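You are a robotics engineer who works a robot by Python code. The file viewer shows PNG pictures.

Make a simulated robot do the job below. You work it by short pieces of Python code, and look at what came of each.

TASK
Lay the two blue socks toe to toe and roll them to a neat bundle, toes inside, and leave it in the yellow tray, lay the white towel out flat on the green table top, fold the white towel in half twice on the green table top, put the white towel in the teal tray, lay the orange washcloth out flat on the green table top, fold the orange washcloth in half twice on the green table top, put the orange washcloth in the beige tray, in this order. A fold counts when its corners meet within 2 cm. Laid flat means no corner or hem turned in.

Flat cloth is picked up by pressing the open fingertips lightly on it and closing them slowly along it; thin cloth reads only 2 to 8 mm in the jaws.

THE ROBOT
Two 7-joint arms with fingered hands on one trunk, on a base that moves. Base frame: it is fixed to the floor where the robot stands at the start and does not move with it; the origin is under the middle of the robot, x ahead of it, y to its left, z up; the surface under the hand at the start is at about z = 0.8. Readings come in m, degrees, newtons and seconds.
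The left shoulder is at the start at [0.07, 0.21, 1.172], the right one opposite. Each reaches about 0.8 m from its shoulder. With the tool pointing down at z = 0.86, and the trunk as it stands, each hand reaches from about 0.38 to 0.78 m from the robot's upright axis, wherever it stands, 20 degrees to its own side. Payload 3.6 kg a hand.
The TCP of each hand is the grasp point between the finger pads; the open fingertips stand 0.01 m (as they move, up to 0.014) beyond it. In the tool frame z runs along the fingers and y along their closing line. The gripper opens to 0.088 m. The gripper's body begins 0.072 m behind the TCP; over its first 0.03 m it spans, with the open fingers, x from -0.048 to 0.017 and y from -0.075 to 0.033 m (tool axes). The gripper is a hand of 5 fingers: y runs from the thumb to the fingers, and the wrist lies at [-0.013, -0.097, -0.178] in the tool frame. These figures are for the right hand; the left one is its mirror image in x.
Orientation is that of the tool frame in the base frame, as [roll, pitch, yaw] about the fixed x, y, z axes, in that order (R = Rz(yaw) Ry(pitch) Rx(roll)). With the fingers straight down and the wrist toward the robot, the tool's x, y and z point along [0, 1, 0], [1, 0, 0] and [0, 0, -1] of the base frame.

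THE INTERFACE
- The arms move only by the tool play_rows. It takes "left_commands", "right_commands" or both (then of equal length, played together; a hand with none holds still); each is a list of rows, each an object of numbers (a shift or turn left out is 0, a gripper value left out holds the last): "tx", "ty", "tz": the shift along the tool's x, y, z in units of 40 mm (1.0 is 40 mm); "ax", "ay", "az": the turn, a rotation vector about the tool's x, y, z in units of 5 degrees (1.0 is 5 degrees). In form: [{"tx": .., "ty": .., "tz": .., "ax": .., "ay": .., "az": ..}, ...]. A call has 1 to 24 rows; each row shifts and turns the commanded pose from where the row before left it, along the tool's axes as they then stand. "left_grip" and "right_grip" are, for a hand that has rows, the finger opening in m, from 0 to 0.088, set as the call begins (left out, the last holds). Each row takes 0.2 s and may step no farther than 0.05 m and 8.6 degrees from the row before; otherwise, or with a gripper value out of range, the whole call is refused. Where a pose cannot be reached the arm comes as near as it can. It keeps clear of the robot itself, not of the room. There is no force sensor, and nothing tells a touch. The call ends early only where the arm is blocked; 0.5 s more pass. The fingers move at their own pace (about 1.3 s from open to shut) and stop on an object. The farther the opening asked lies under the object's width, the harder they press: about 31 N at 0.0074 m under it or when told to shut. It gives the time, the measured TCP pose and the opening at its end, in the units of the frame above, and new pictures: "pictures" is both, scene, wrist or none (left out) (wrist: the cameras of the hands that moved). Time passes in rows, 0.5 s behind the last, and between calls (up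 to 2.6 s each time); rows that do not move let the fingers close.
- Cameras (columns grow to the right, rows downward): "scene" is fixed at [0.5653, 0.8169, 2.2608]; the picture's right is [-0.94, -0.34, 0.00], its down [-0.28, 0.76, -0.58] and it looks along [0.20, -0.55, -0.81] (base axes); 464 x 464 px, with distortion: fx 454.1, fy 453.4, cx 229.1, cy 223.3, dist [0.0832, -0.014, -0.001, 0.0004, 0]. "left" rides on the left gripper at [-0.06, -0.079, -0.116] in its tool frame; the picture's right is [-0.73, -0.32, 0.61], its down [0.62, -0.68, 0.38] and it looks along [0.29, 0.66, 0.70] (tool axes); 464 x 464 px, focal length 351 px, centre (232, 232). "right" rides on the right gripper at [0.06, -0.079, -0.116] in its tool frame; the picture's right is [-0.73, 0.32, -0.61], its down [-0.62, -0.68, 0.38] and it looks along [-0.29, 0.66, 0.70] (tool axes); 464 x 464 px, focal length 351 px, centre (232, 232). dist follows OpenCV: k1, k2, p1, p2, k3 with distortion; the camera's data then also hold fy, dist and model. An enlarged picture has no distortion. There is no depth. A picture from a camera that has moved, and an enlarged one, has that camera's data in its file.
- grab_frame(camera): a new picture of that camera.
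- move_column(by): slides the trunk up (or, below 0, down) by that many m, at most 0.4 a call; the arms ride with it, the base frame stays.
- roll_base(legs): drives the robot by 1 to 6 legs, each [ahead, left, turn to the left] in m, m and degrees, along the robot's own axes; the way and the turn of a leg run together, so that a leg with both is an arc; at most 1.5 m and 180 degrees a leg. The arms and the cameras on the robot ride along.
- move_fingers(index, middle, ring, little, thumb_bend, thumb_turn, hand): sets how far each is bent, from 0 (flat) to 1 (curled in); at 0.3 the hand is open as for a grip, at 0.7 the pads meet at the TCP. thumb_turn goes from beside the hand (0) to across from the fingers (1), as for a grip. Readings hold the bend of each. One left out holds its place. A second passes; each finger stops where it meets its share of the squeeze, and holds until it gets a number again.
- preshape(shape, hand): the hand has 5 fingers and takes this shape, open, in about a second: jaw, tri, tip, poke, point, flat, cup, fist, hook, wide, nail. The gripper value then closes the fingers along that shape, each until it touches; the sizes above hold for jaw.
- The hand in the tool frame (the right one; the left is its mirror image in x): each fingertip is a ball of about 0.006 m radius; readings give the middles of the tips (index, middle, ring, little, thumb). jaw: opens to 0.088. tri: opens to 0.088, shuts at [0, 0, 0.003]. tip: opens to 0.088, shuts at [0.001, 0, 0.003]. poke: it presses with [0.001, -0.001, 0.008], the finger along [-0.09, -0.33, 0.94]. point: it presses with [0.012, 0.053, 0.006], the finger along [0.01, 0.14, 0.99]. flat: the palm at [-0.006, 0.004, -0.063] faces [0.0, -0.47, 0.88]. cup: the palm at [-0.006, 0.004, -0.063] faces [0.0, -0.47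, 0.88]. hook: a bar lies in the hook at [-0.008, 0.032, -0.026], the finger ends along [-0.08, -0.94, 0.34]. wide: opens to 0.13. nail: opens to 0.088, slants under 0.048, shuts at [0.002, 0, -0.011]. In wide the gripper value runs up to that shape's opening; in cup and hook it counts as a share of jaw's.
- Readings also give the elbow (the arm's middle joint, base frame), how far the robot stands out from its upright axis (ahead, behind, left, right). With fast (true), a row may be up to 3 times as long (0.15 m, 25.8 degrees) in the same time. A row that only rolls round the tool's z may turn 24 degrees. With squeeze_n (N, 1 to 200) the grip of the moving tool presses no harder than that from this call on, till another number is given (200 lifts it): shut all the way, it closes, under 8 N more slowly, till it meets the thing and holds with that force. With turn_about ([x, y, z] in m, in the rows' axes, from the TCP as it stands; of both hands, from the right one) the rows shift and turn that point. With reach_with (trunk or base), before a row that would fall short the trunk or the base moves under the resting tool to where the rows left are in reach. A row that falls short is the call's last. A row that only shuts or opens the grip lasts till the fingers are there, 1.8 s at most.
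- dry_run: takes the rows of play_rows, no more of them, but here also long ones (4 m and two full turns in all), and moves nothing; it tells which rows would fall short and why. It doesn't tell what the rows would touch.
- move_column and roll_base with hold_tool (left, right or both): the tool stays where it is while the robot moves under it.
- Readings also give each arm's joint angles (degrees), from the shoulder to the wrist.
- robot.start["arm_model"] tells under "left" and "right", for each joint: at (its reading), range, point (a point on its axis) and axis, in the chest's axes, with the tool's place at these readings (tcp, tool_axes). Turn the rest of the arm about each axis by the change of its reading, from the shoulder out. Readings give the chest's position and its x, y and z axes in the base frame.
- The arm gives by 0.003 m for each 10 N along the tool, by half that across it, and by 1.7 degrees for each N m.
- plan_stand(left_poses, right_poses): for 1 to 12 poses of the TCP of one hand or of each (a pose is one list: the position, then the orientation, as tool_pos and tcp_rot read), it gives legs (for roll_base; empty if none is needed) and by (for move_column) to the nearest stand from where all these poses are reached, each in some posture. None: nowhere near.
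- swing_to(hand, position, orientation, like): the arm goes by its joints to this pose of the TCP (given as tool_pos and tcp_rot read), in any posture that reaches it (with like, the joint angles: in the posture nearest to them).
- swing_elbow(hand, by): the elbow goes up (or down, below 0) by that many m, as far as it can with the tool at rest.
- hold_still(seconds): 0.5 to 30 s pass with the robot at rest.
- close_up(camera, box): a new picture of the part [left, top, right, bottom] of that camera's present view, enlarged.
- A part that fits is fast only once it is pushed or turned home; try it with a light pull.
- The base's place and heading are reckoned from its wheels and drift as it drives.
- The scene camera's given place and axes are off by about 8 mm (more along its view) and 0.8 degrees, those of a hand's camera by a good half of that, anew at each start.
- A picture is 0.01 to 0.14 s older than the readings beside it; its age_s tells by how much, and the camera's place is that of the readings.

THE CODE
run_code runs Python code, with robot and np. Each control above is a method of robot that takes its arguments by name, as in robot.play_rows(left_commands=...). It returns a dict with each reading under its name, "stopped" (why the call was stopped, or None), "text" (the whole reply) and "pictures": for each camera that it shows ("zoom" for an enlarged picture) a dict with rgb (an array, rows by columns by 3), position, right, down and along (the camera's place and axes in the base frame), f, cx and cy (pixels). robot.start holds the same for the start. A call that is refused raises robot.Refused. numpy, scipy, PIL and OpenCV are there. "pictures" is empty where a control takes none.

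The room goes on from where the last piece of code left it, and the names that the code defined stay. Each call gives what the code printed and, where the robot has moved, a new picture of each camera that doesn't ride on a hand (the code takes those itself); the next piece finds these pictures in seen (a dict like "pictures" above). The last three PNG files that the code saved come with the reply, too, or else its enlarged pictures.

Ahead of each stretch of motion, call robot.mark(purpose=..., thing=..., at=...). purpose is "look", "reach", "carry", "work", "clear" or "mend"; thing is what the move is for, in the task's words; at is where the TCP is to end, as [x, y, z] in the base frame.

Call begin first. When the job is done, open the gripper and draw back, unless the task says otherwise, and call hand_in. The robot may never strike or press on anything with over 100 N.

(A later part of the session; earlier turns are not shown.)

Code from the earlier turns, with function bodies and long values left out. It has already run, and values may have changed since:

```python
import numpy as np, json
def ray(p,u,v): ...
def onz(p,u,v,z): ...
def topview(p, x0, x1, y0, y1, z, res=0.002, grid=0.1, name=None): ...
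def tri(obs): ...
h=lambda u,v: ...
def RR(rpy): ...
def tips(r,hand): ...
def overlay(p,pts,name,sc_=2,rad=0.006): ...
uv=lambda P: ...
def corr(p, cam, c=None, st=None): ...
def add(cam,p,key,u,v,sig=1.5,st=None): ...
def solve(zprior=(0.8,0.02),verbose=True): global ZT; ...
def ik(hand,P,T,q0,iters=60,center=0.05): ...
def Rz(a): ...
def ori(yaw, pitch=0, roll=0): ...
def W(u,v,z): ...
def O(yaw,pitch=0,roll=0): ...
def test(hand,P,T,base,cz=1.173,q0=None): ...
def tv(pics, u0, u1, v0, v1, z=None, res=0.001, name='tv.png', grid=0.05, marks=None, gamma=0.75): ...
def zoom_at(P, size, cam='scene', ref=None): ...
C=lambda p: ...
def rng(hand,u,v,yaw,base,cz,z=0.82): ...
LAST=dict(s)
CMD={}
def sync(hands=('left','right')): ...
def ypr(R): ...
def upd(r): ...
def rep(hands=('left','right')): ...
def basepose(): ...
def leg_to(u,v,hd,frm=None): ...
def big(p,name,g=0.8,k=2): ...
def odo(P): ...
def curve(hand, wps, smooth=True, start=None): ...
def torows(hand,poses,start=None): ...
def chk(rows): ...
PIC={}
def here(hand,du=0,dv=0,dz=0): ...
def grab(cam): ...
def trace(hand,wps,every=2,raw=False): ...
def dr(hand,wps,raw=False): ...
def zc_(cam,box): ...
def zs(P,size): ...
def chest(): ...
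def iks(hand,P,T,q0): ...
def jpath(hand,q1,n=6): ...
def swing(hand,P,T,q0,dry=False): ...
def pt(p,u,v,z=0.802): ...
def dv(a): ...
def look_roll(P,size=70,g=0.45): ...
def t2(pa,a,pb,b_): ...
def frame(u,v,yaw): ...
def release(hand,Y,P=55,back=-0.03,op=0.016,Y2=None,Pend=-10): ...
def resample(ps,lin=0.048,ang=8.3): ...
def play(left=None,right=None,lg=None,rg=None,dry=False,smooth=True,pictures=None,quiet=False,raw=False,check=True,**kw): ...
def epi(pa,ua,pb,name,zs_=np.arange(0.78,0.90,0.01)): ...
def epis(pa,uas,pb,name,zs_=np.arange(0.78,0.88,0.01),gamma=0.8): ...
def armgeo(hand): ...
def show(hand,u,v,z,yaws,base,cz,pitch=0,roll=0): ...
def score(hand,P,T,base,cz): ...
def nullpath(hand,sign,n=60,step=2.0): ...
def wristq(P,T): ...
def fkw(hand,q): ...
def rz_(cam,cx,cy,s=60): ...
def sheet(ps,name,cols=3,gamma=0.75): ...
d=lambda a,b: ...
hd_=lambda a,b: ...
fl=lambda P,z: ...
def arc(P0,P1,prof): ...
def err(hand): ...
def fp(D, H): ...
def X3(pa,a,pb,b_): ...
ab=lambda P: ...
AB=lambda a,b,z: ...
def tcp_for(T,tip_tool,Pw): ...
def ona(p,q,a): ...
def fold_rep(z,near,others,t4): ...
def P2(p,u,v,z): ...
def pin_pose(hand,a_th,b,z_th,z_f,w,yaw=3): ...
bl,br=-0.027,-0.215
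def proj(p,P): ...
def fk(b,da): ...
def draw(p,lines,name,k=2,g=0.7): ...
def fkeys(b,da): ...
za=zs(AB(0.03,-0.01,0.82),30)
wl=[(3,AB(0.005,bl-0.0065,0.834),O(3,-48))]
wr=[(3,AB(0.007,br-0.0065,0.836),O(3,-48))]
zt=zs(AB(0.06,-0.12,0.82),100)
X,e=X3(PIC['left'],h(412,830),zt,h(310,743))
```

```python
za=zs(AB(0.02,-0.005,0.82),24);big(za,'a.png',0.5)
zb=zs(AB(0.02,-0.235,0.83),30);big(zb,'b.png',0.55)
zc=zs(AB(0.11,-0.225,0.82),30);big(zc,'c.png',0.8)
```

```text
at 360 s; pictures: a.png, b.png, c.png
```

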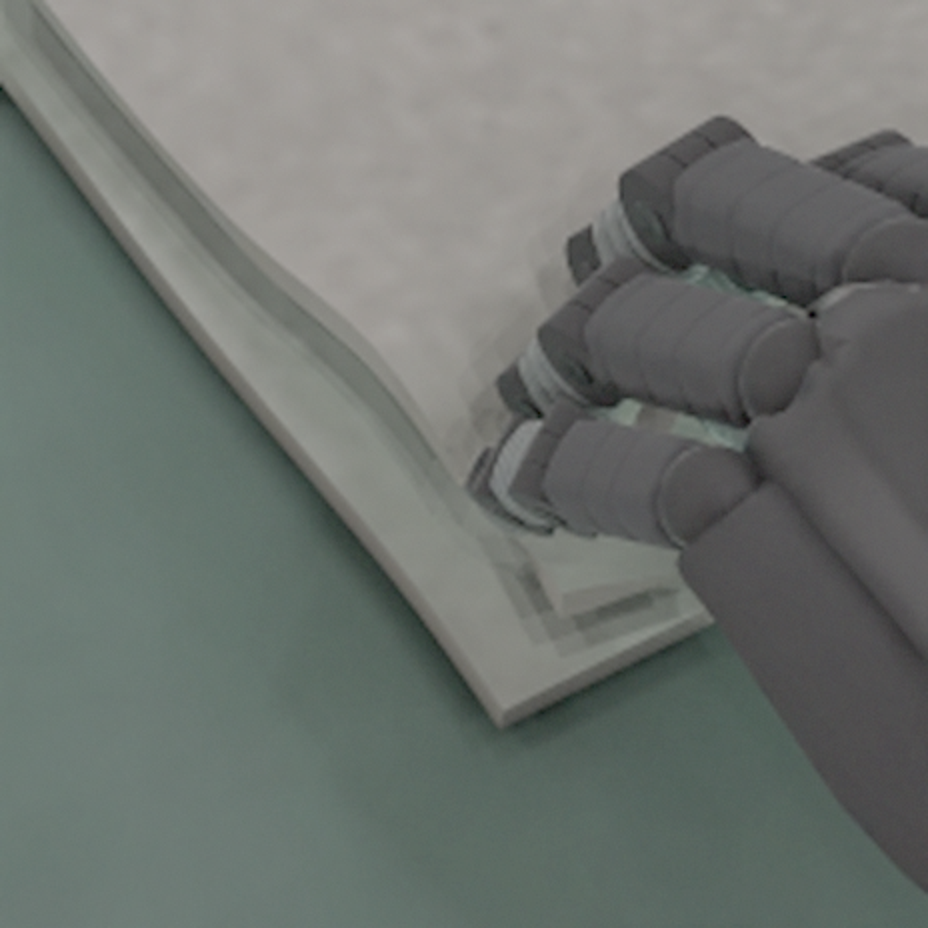

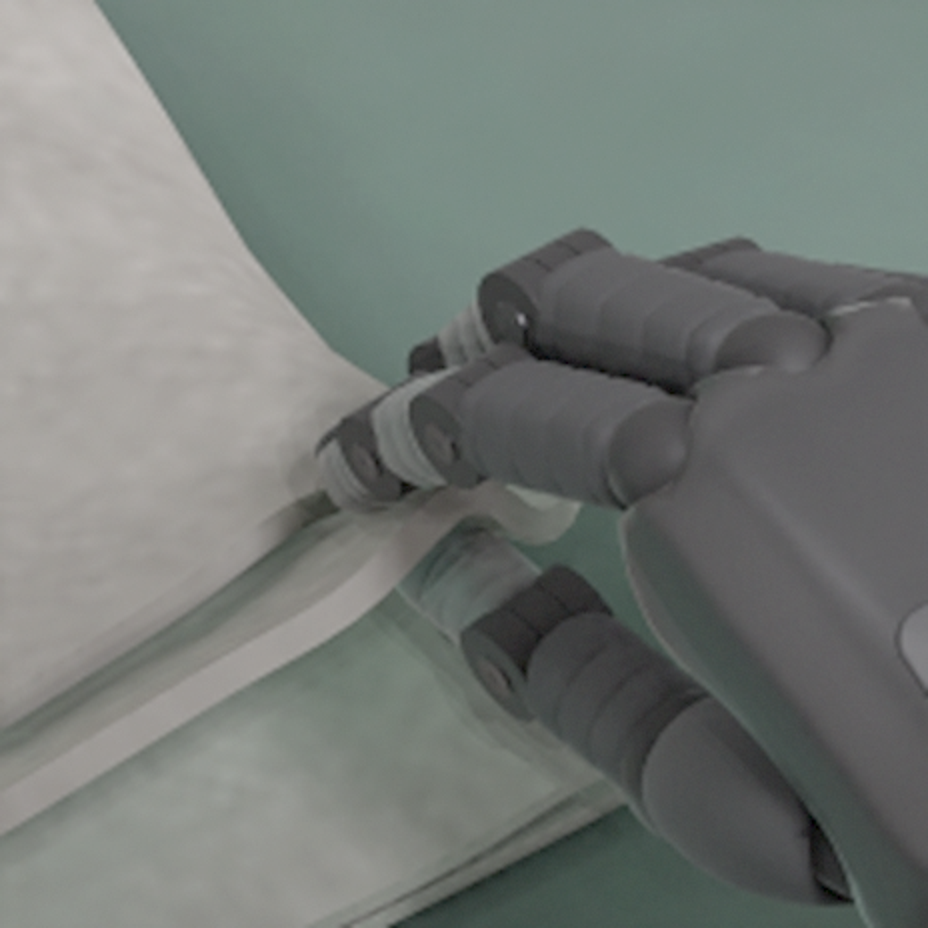

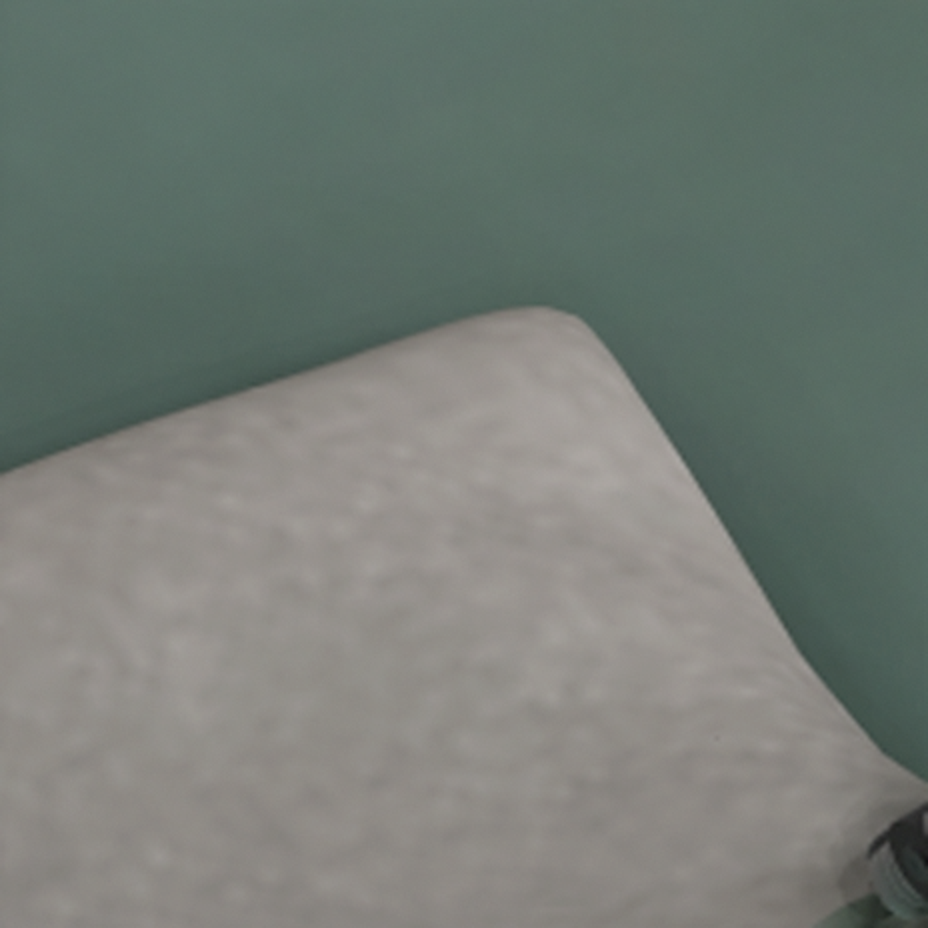

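```python
for z in(0.83,0.836,0.842): print(z,'crease end',ab(P2(zb,572,515,z)),'inner at pad',ab(P2(zb,400,550,z)),'outer at pad',ab(P2(zb,310,510,z)))
print('T1',ab(P2(za,560,612,0.817)),'T4',ab(P2(za,502,715,0.803)))
X,e=X3(PIC['left'],h(412,750),za,h(560,612));print('T1',ab(X),e)
print([ab(t) for t in tips(LAST,'left')],[ab(t) for t in tips(LAST,'right')])
zl=zc_('left',[180,300,270,390]);big(zl,'b.png',0.5)
zr=zc_('right',[170,240,300,370]);big(zr,'c.png',0.5)
```

```text
0.83 crease end (0.0062, -0.2414, 0.83) inner at pad (0.0135, -0.2202, 0.83) outer at pad (0.0241, -0.2147, 0.83)
0.836 crease end (0.0036, -0.2377, 0.836) inner at pad (0.0109, -0.2165, 0.836) outer at pad (0.0214, -0.2111, 0.836)
0.842 crease end (0.001, -0.2339, 0.842) inner at pad (0.0083, -0.2129, 0.842) outer at pad (0.0188, -0.2075, 0.842)
T1 (-0.0024, -0.0041, 0.817) T4 (-0.0041, 0.0038, 0.803)
T1 (-0.0025, -0.004, 0.816) 0.0007
[(0.0129, -0.0382, 0.838), (0.0124, -0.0235, 0.8369), (0.0058, -0.0086, 0.8359), (-0.0017, 0.0037, 0.8433), (0.0014, -0.0334, 0.8309)] [(0.018, -0.216, 0.8398), (0.016, -0.2296, 0.8381), (0.0087, -0.2439, 0.8358), (0.0026, -0.2574, 0.8443), (0.007, -0.2197, 0.8331)]
at 360 s; pictures: b.png, c.png
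```

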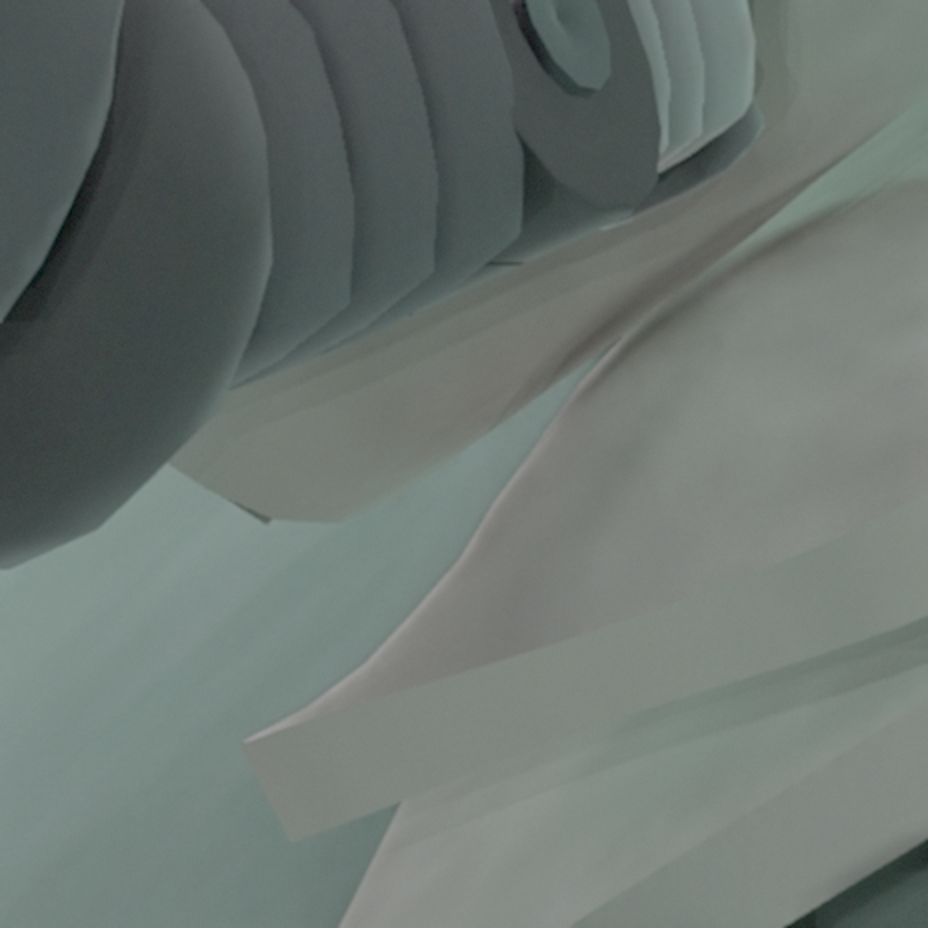

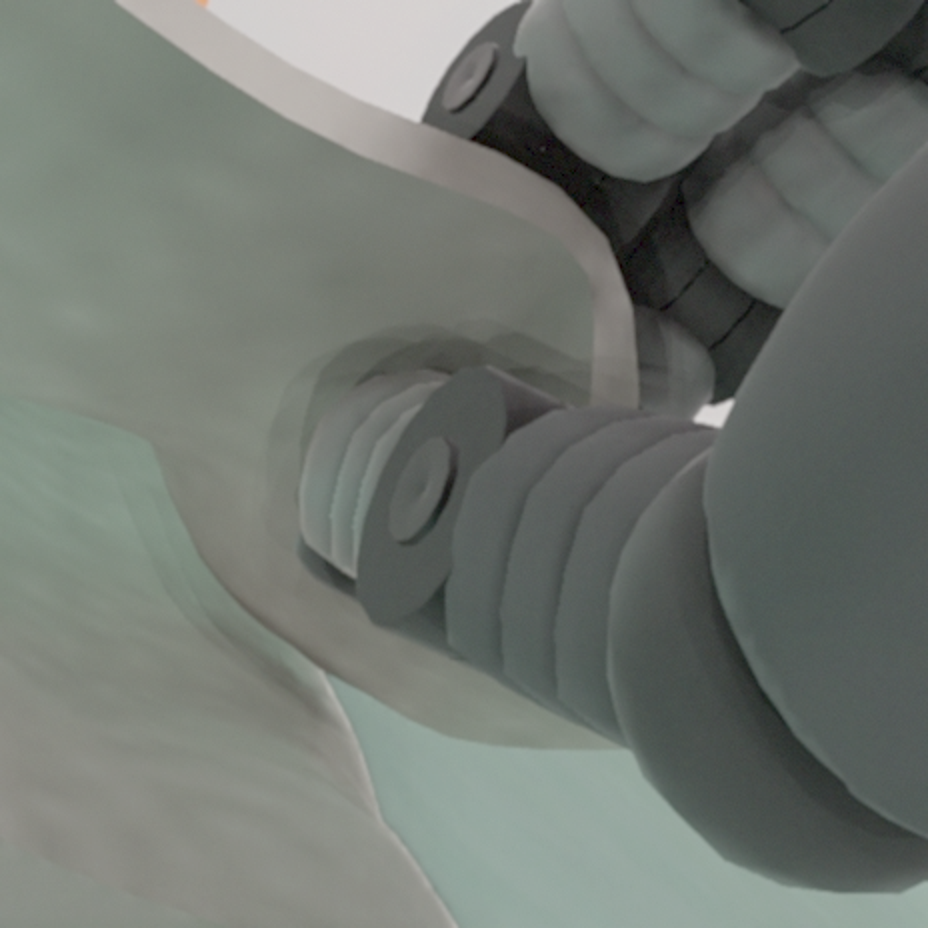

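```python
wl=[(3,AB(0.006,bl-0.005,0.852),O(3,-48)),(2,AB(0.001,bl-0.005,0.856),O(3,-48))]
wr=[(3,AB(0.010,br-0.005,0.868),O(3,-48)),(2,AB(-0.002,br-0.005,0.874),O(3,-48))]
r=play(left=wl,right=wr,pictures='wrist')
zt=zs(AB(0.06,-0.12,0.82),100)
big(zt,'z.png',0.7);big(PIC['left'],'l.png',0.6);big(PIC['right'],'r.png',0.6)
```

```text
t 361.7 stopped None base [0.184 0.24  3.   ] chest z 1.2578
  left [0.5643 0.3495 0.8582] [  2.9 -48.1   0.1] err mm [-0.7  1.6  2.2] w 0.0017 q [-1, 34, -67, 111, -77, -67, 100] elb [0.244 0.607 0.986] bend [0.67, 0.69, 0.72, 0.71, 0.69, 1.0] tipz [0.8611 0.86   0.859  0.8665 0.854 ]
  right [0.5724 0.1614 0.8741] [  3.  -48.1   0.1] err mm [0.2 1.4 0.1] w 0.0023 q [4, 38, -72, 115, -73, -72, 99] elb [ 0.299 -0.132  1.001] bend [0.65, 0.69, 0.71, 0.71, 0.69, 1.0] tipz [0.8785 0.8768 0.8745 0.883  0.8718]
at 362 s; pictures: scene, z.png, l.png, r.png
```

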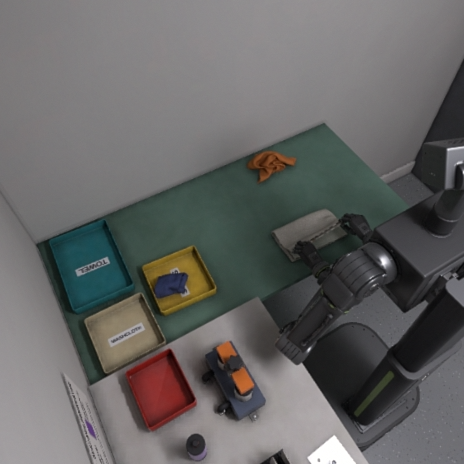

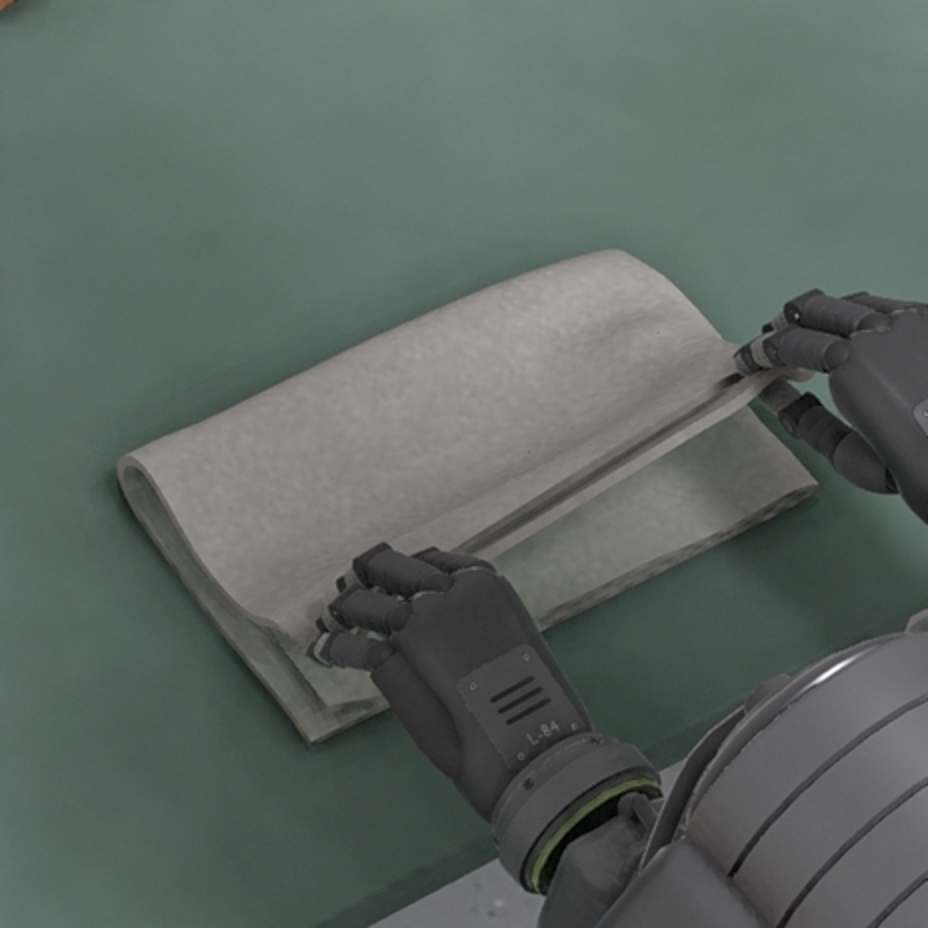

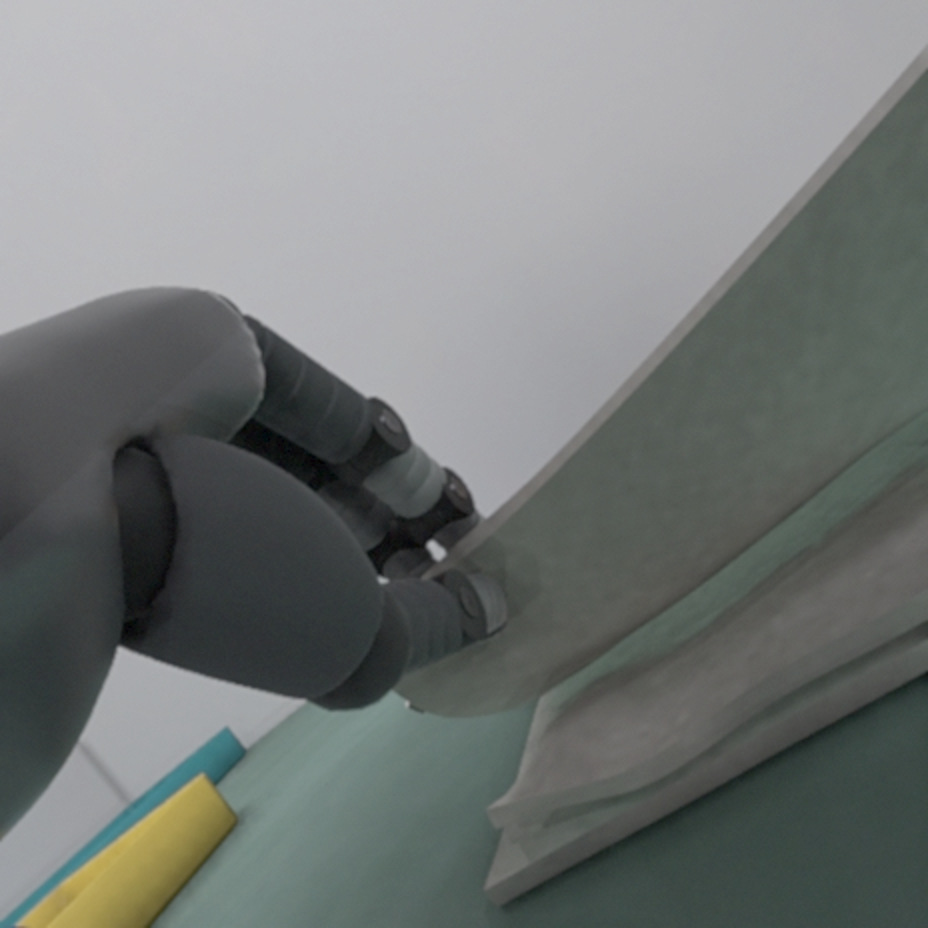

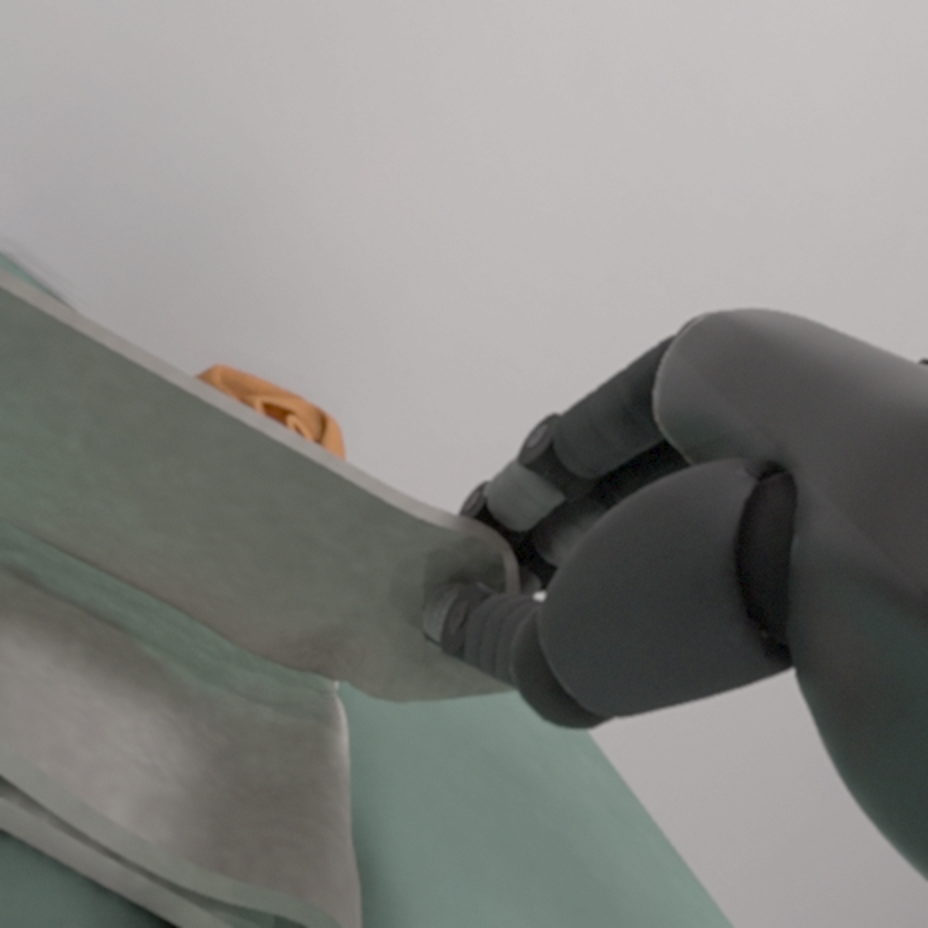

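```python
for nm,u,v,z in [('T4',311,742,0.803),('foldL ext',118,465,0.819),('fold mid',400,323,0.821),('fold R',612,249,0.825),('edge in',620,472,0.872),('near edge',650,579,0.804),('near crease',817,484,0.81)]:
    print(nm,np.round(ab(P2(zt,u,v,z)),4))
```

```text
T4 [-0.0037  0.0036  0.803 ]
foldL ext [ 0.1381 -0.0014  0.819 ]
fold mid [ 0.1327 -0.1423  0.821 ]
fold R [ 0.1134 -0.2397  0.825 ]
edge in [ 0.0013 -0.143   0.872 ]
near edge [-0.0163 -0.1586  0.804 ]
near crease [-0.0194 -0.243   0.81  ]
at 362 s; pictures: none, as the robot has not moved
```

```python
wl=[(4,AB(0.000,bl-0.004,0.834),O(3,-48))]
wr=[(4,AB(-0.009,br-0.004,0.837),O(3,-48))]
r=play(left=wl,right=wr,pictures='wrist')
zt=zs(AB(0.06,-0.12,0.82),100)
big(zt,'z.png',0.7);big(PIC['left'],'l.png',0.6);big(PIC['right'],'r.png',0.6)
```

```text
t 363.0 stopped None base [0.184 0.24  3.   ] chest z 1.2579
  left [0.5625 0.3496 0.8339] [  2.8 -48.1   0. ] err mm [-1.4  0.8 -0.1] w 0.0017 q [-1, 33, -68, 105, -80, -67, 105] elb [0.242 0.598 0.987] bend [0.67, 0.69, 0.72, 0.71, 0.69, 1.0] tipz [0.8368 0.8357 0.8347 0.8421 0.8297]
  right [0.5646 0.1613 0.8373] [  3.1 -48.3   0.1] err mm [-0.5  0.8  0.3] w 0.0023 q [-3, 34, -66, 107, -81, -67, 105] elb [ 0.27  -0.118  0.989] bend [0.65, 0.69, 0.71, 0.71, 0.69, 1.0] tipz [0.8417 0.84   0.8377 0.8462 0.835 ]
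at 363 s; pictures: scene, z.png, l.png, r.png
```

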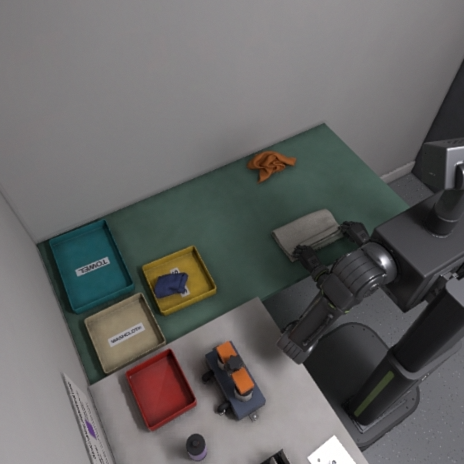

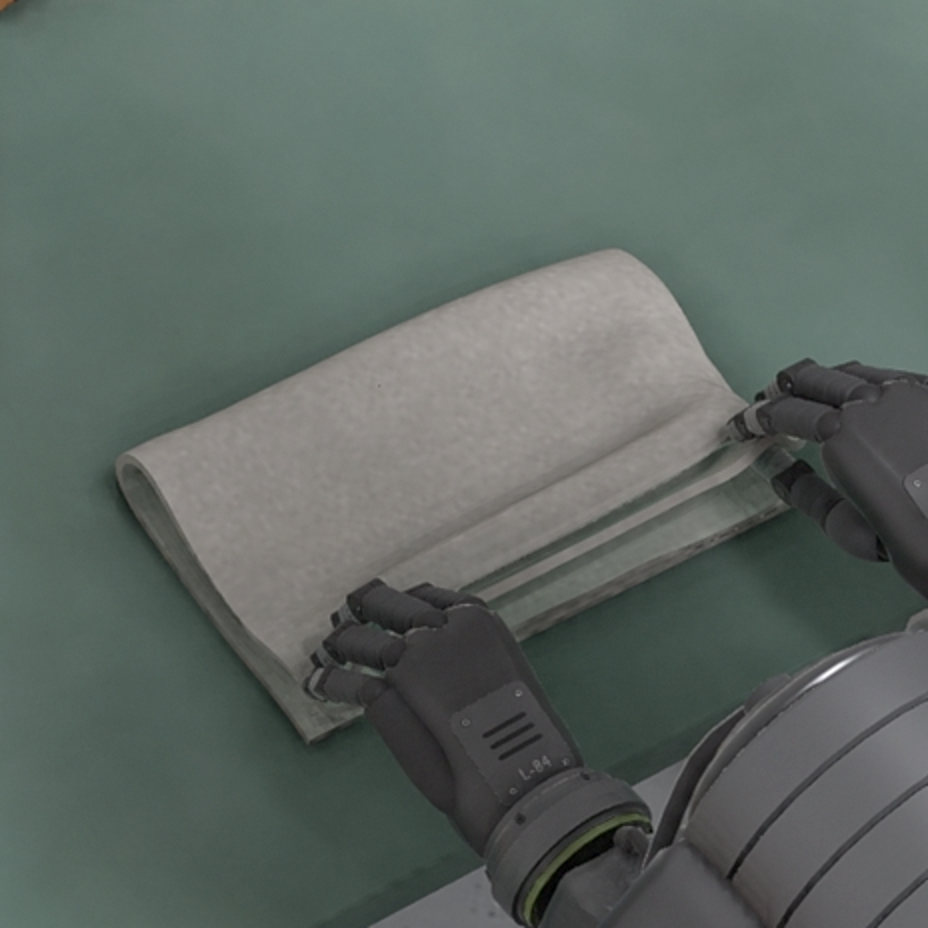

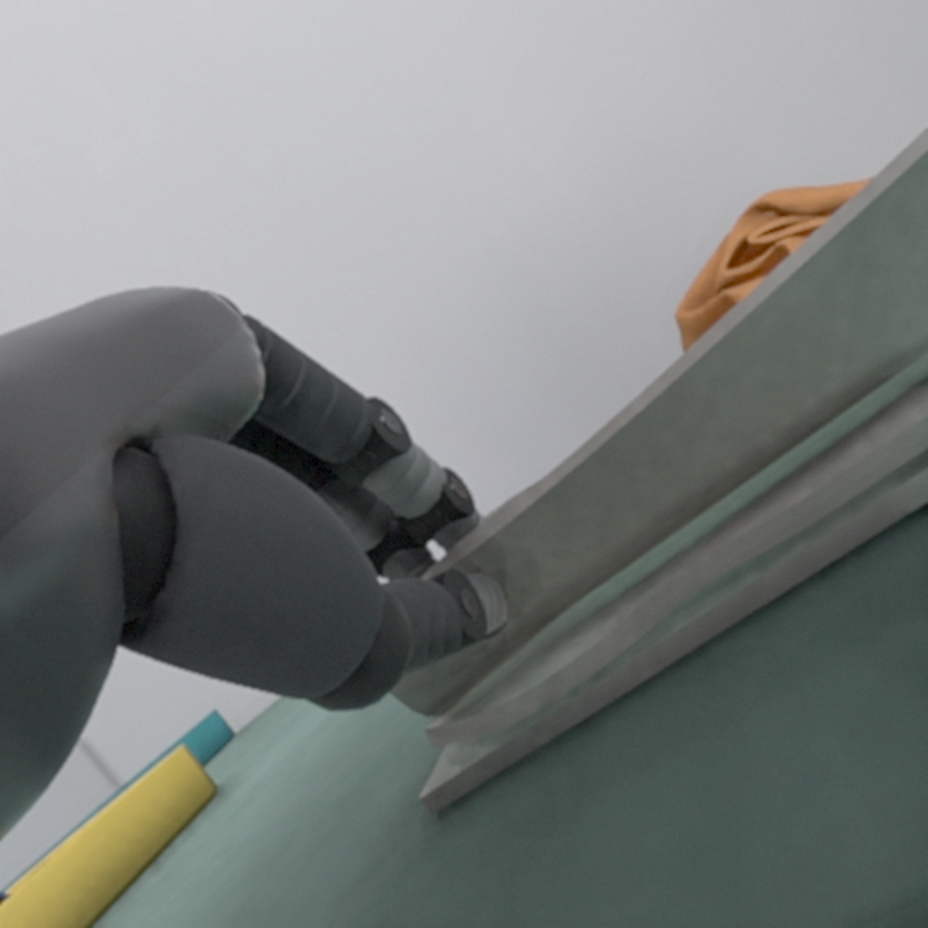

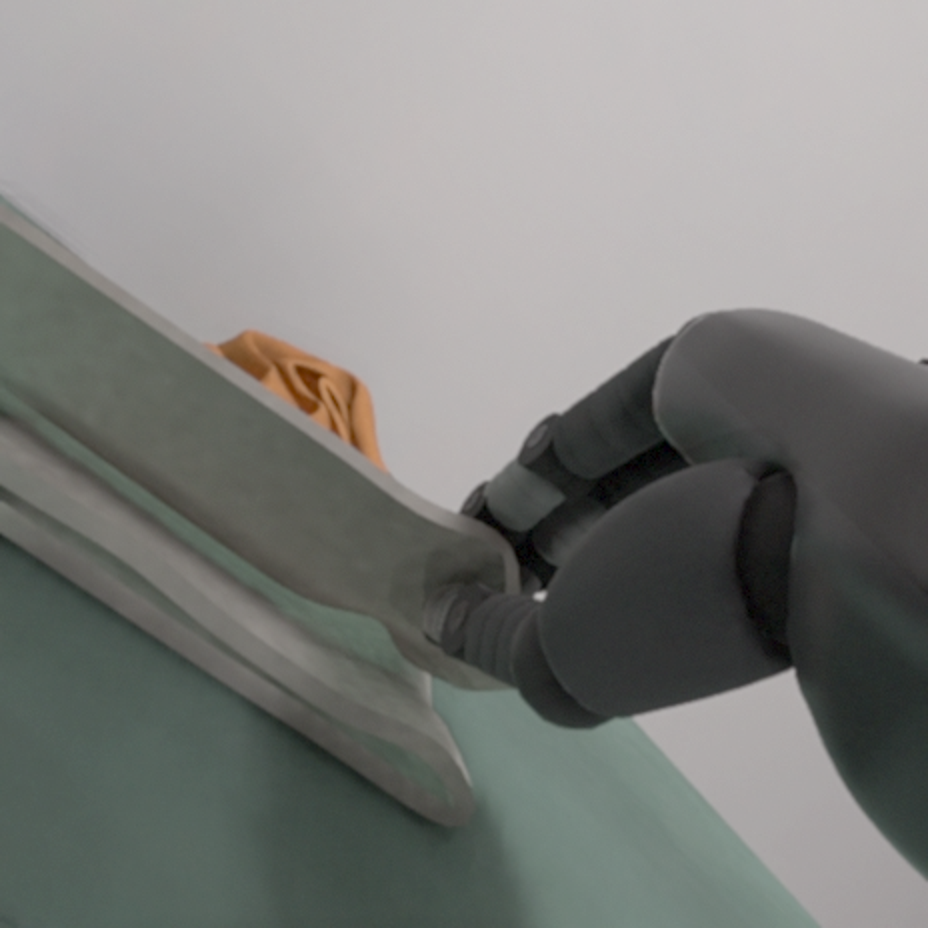

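```python
robot.mark(purpose="clear",thing="white towel",at=[float(x) for x in AB(-0.04,-0.03,0.885)])
W_={}
for hd in('left','right'):
    P_,T_=CMD[hd]
    W_[hd]=[(2,P_,T_),(3,P_-T_[:,2]*0.03,T_),(3,P_-T_[:,2]*0.045+W(0,0,0.02),O(3,-44))]
r=play(left=W_['left'],right=W_['right'],lg=0.026,rg=0.026,pictures='wrist')
zt=zs(AB(0.06,-0.12,0.82),100)
big(zt,'z.png',0.7);big(PIC['left'],'l.png',0.6);big(PIC['right'],'r.png',0.6)
```

```text
t 365.7 stopped None base [0.184 0.24  3.   ] chest z 1.2577
  left [0.5298 0.3495 0.8848] [  2.8 -44.1   0. ] err mm [-0.7  2.5  0.7] w 0.0274 q [-8, 36, -63, 122, -75, -67, 91] elb [0.21  0.613 0.994] bend [0.58, 0.58, 0.58, 0.58, 0.57, 1.0] tipz [0.8954 0.8964 0.898  0.9079 0.8699]
  right [0.5306 0.1606 0.8878] [  3.2 -44.2  -0.2] err mm [-1.1  1.8  0.7] w 0.0267 q [-11, 37, -62, 123, -76, -67, 91] elb [ 0.237 -0.133  1.   ] bend [0.58, 0.58, 0.58, 0.58, 0.58, 1.0] tipz [0.8984 0.899  0.9013 0.9095 0.873 ]
at 366 s; pictures: scene, z.png, l.png, r.png
```

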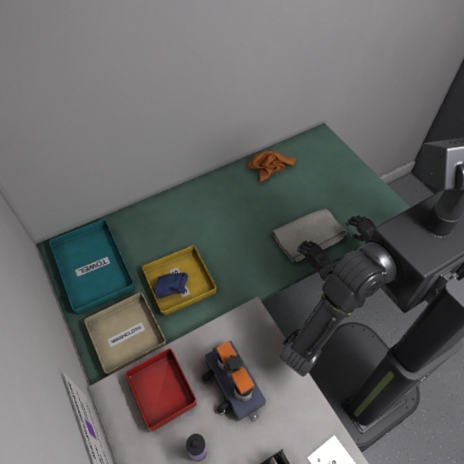

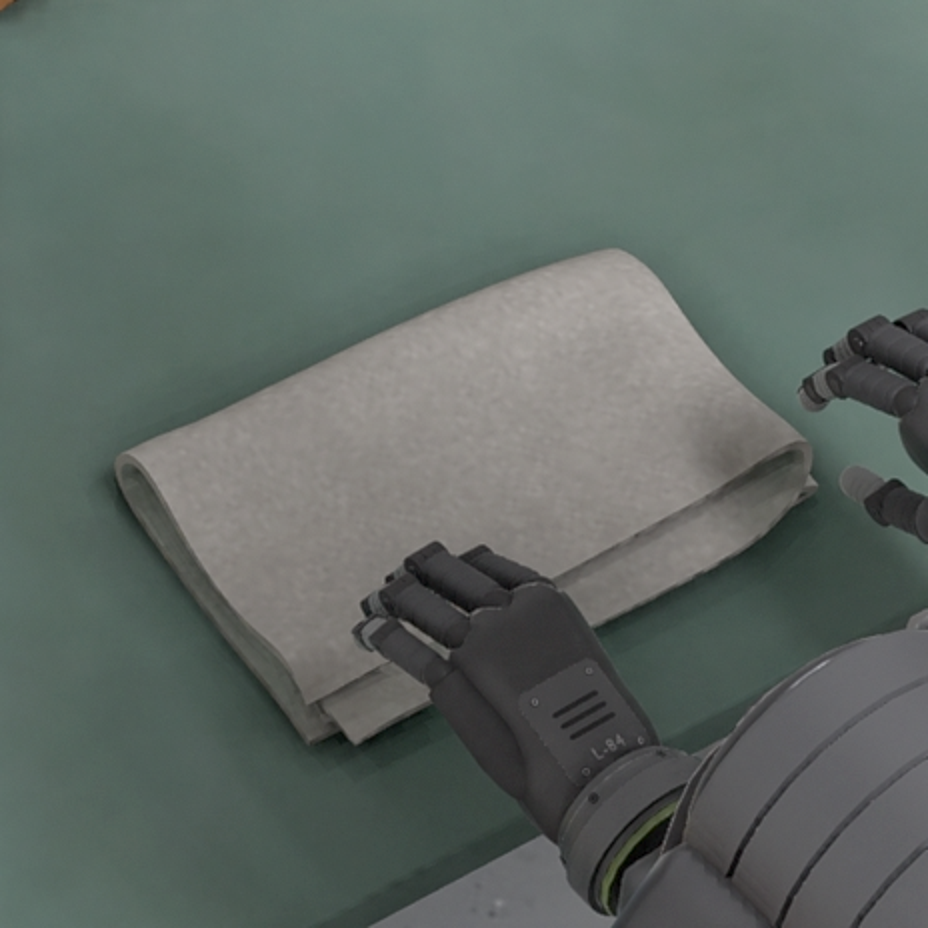

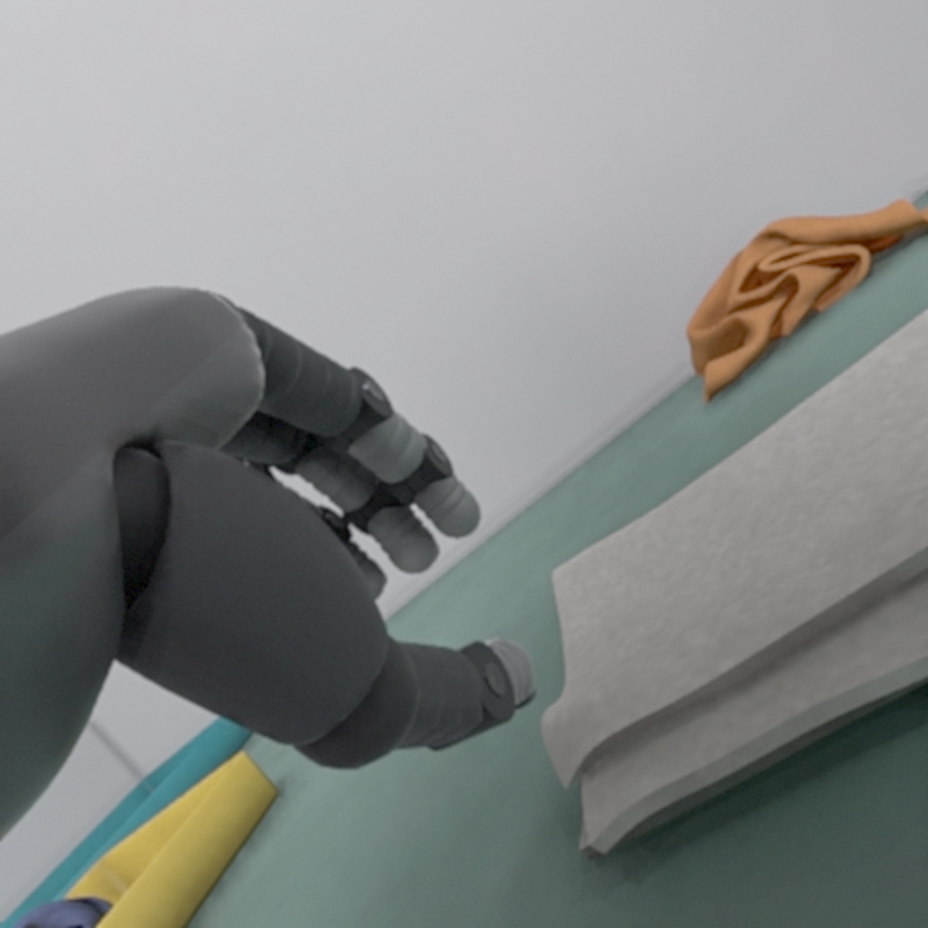

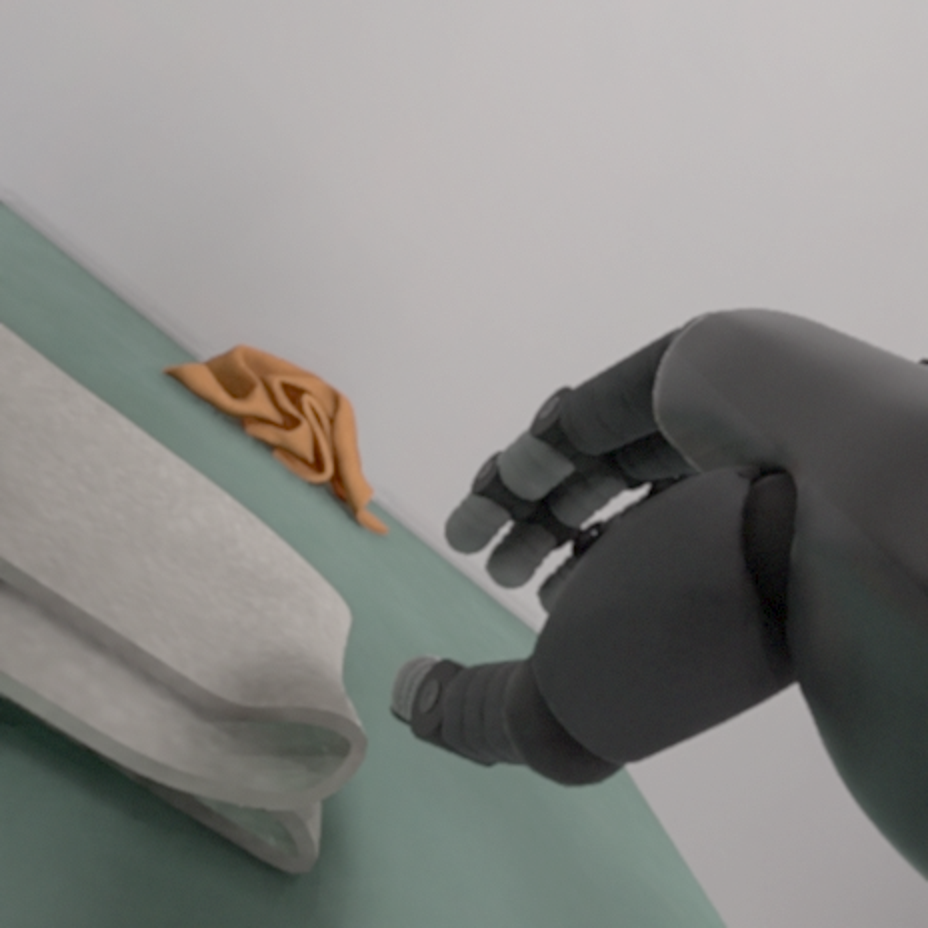

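```python
za=zs(AB(0.0,-0.01,0.815),20);big(za,'a.png',0.5)
zl=zc_('left',[255,345,345,445]);big(zl,'b.png',0.5)
zb=zs(AB(-0.01,-0.235,0.82),26);big(zb,'c.png',0.55)
```

```text
at 366 s; pictures: a.png, b.png, c.png
```

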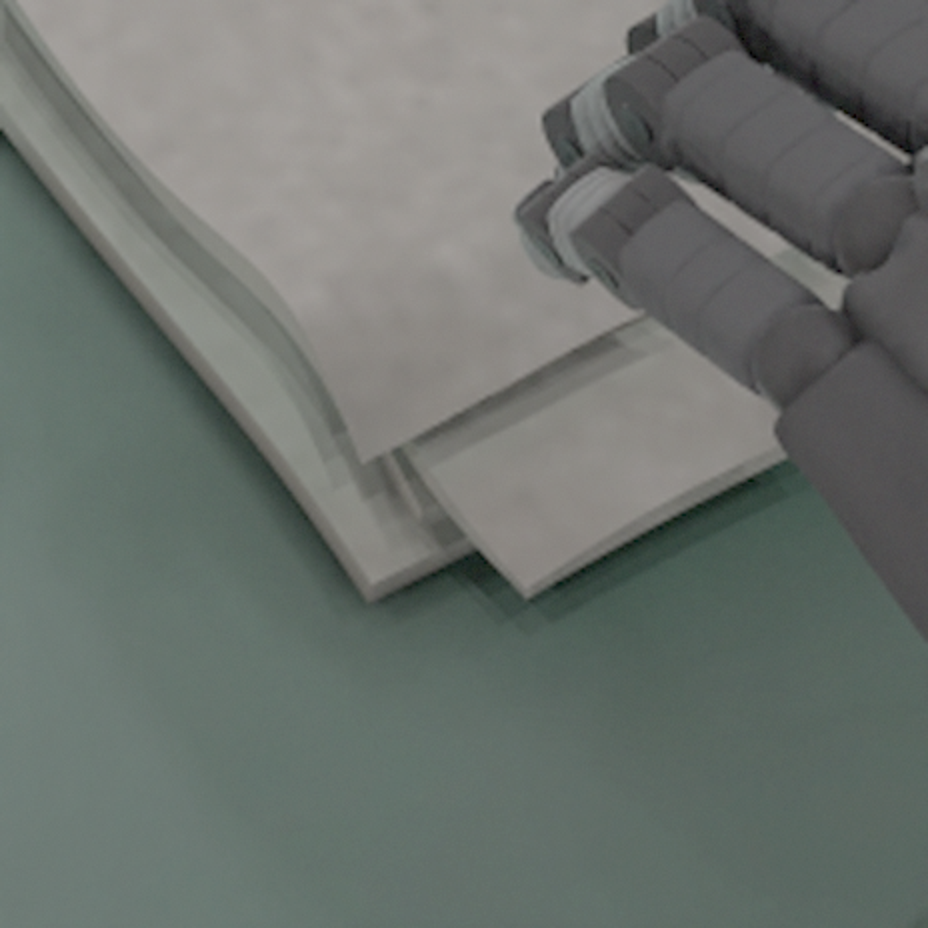

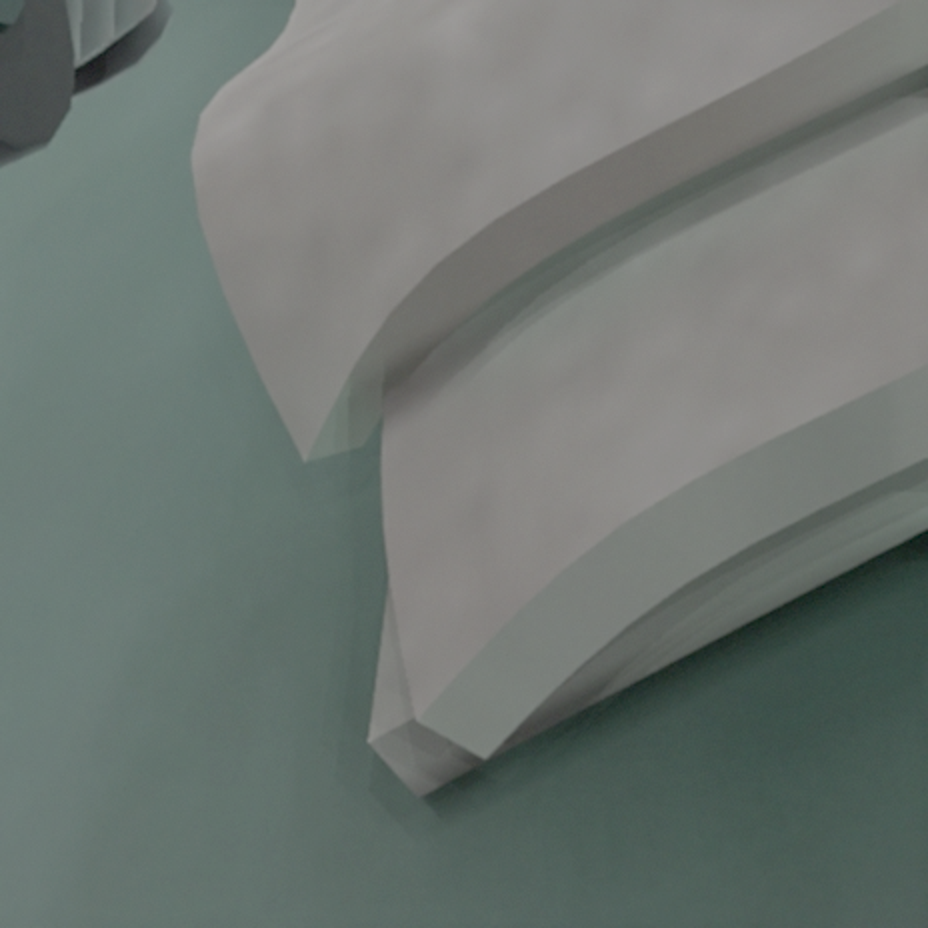

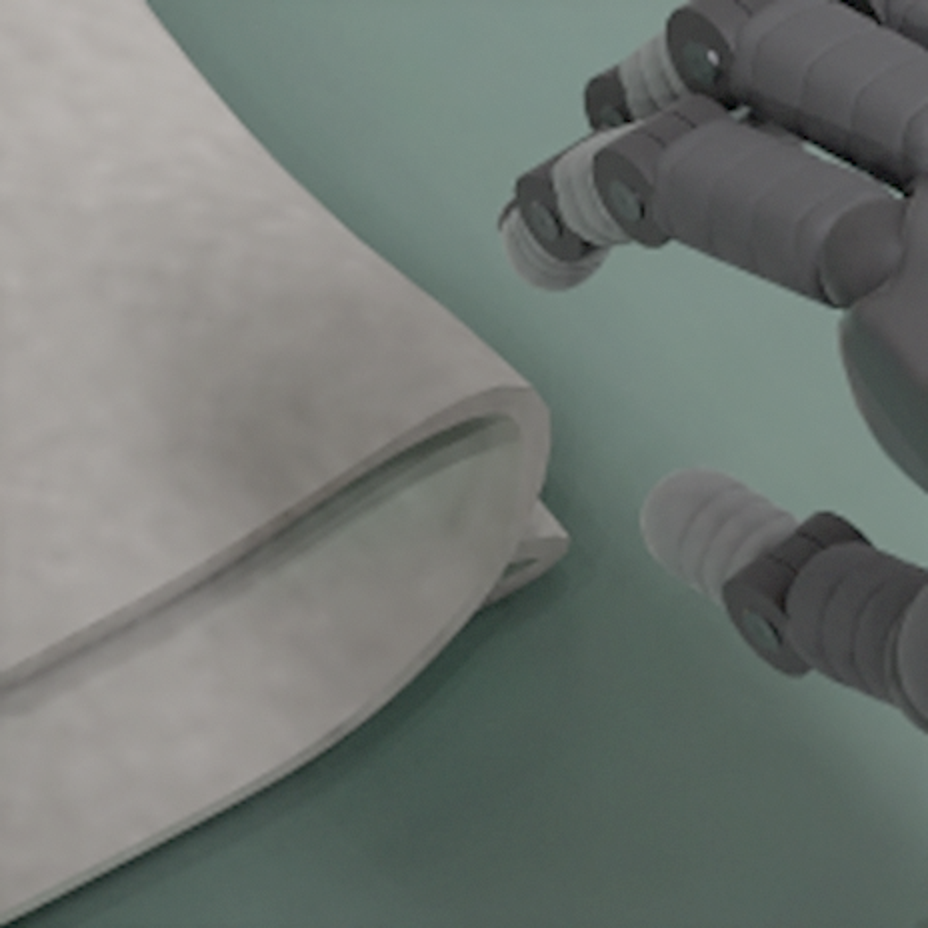

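```python
C_={}
for nm,qa,qb in[('T4',(370,594),(396,768)),('T2',(526,595),(450,738)),('T3',(366,458),(334,453))]:
    X,e=X3(za,h(*qa),zl,h(*qb));C_[nm]=X;print(nm,ab(X),e)
C_['T1']=P2(za,425,520,0.811);print('T1',ab(C_['T1']))
import itertools
for i,j in itertools.combinations(C_,2):
    d_=C_[i]-C_[j];print(i,j,round(np.linalg.norm(d_[:2]),4),round(np.linalg.norm(d_),4))
for nm,qa,qb in[('upper crease',(540,425),(358,740)),('lower crease',(560,545),(311,850))]:
    X,e=X3(zb,h(*qa),PIC['right'],h(*qb));print(nm,ab(X),e)
```

```text
T4 (-0.0052, 0.0058, 0.8027) 0.0014
T2 (-0.0188, -0.0056, 0.8116) 0.0014
T3 (0.0049, 0.0005, 0.8148) 0.0015
T1 (-0.0028, -0.0031, 0.811)
T4 T2 0.0177 0.0198
T4 T3 0.0114 0.0166
T4 T1 0.0093 0.0124
T2 T3 0.0244 0.0246
T2 T1 0.0162 0.0162
T3 T1 0.0085 0.0093
upper crease (-0.0179, -0.2314, 0.8392) 0.0011
lower crease (-0.0207, -0.2403, 0.8099) 0.0008
at 366 s; pictures: none, as the robot has not moved
```

```python
zc=zs(AB(0.11,-0.005,0.815),20);big(zc,'a.png',0.5)
zd=zs(AB(0.06,-0.005,0.815),44);big(zd,'b.png',0.5)
tv([zt],0.5,0.76,0.1,0.42,z=0.82,res=0.00035,name='tv.png',grid=0.02)
for nm,u,v,z in [('outer mid',620,541,0.825),('inner mid',640,603,0.818),('outer',730,484,0.835),('inner',740,551,0.822),('outer',385,665,0.824),('inner',425,706,0.818)]:
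    print(nm,np.round(ab(P2(zt,u,v,z)),4))
```

```text
outer mid [-0.0042 -0.1484  0.825 ]
inner mid [-0.0288 -0.1401  0.818 ]
outer [-0.0107 -0.1979  0.835 ]
inner [-0.0327 -0.1878  0.822 ]
outer [ 2.00e-04 -3.30e-02  8.24e-01]
inner [-0.0209 -0.0376  0.818 ]
at 366 s; pictures: a.png, b.png, tv.png
```

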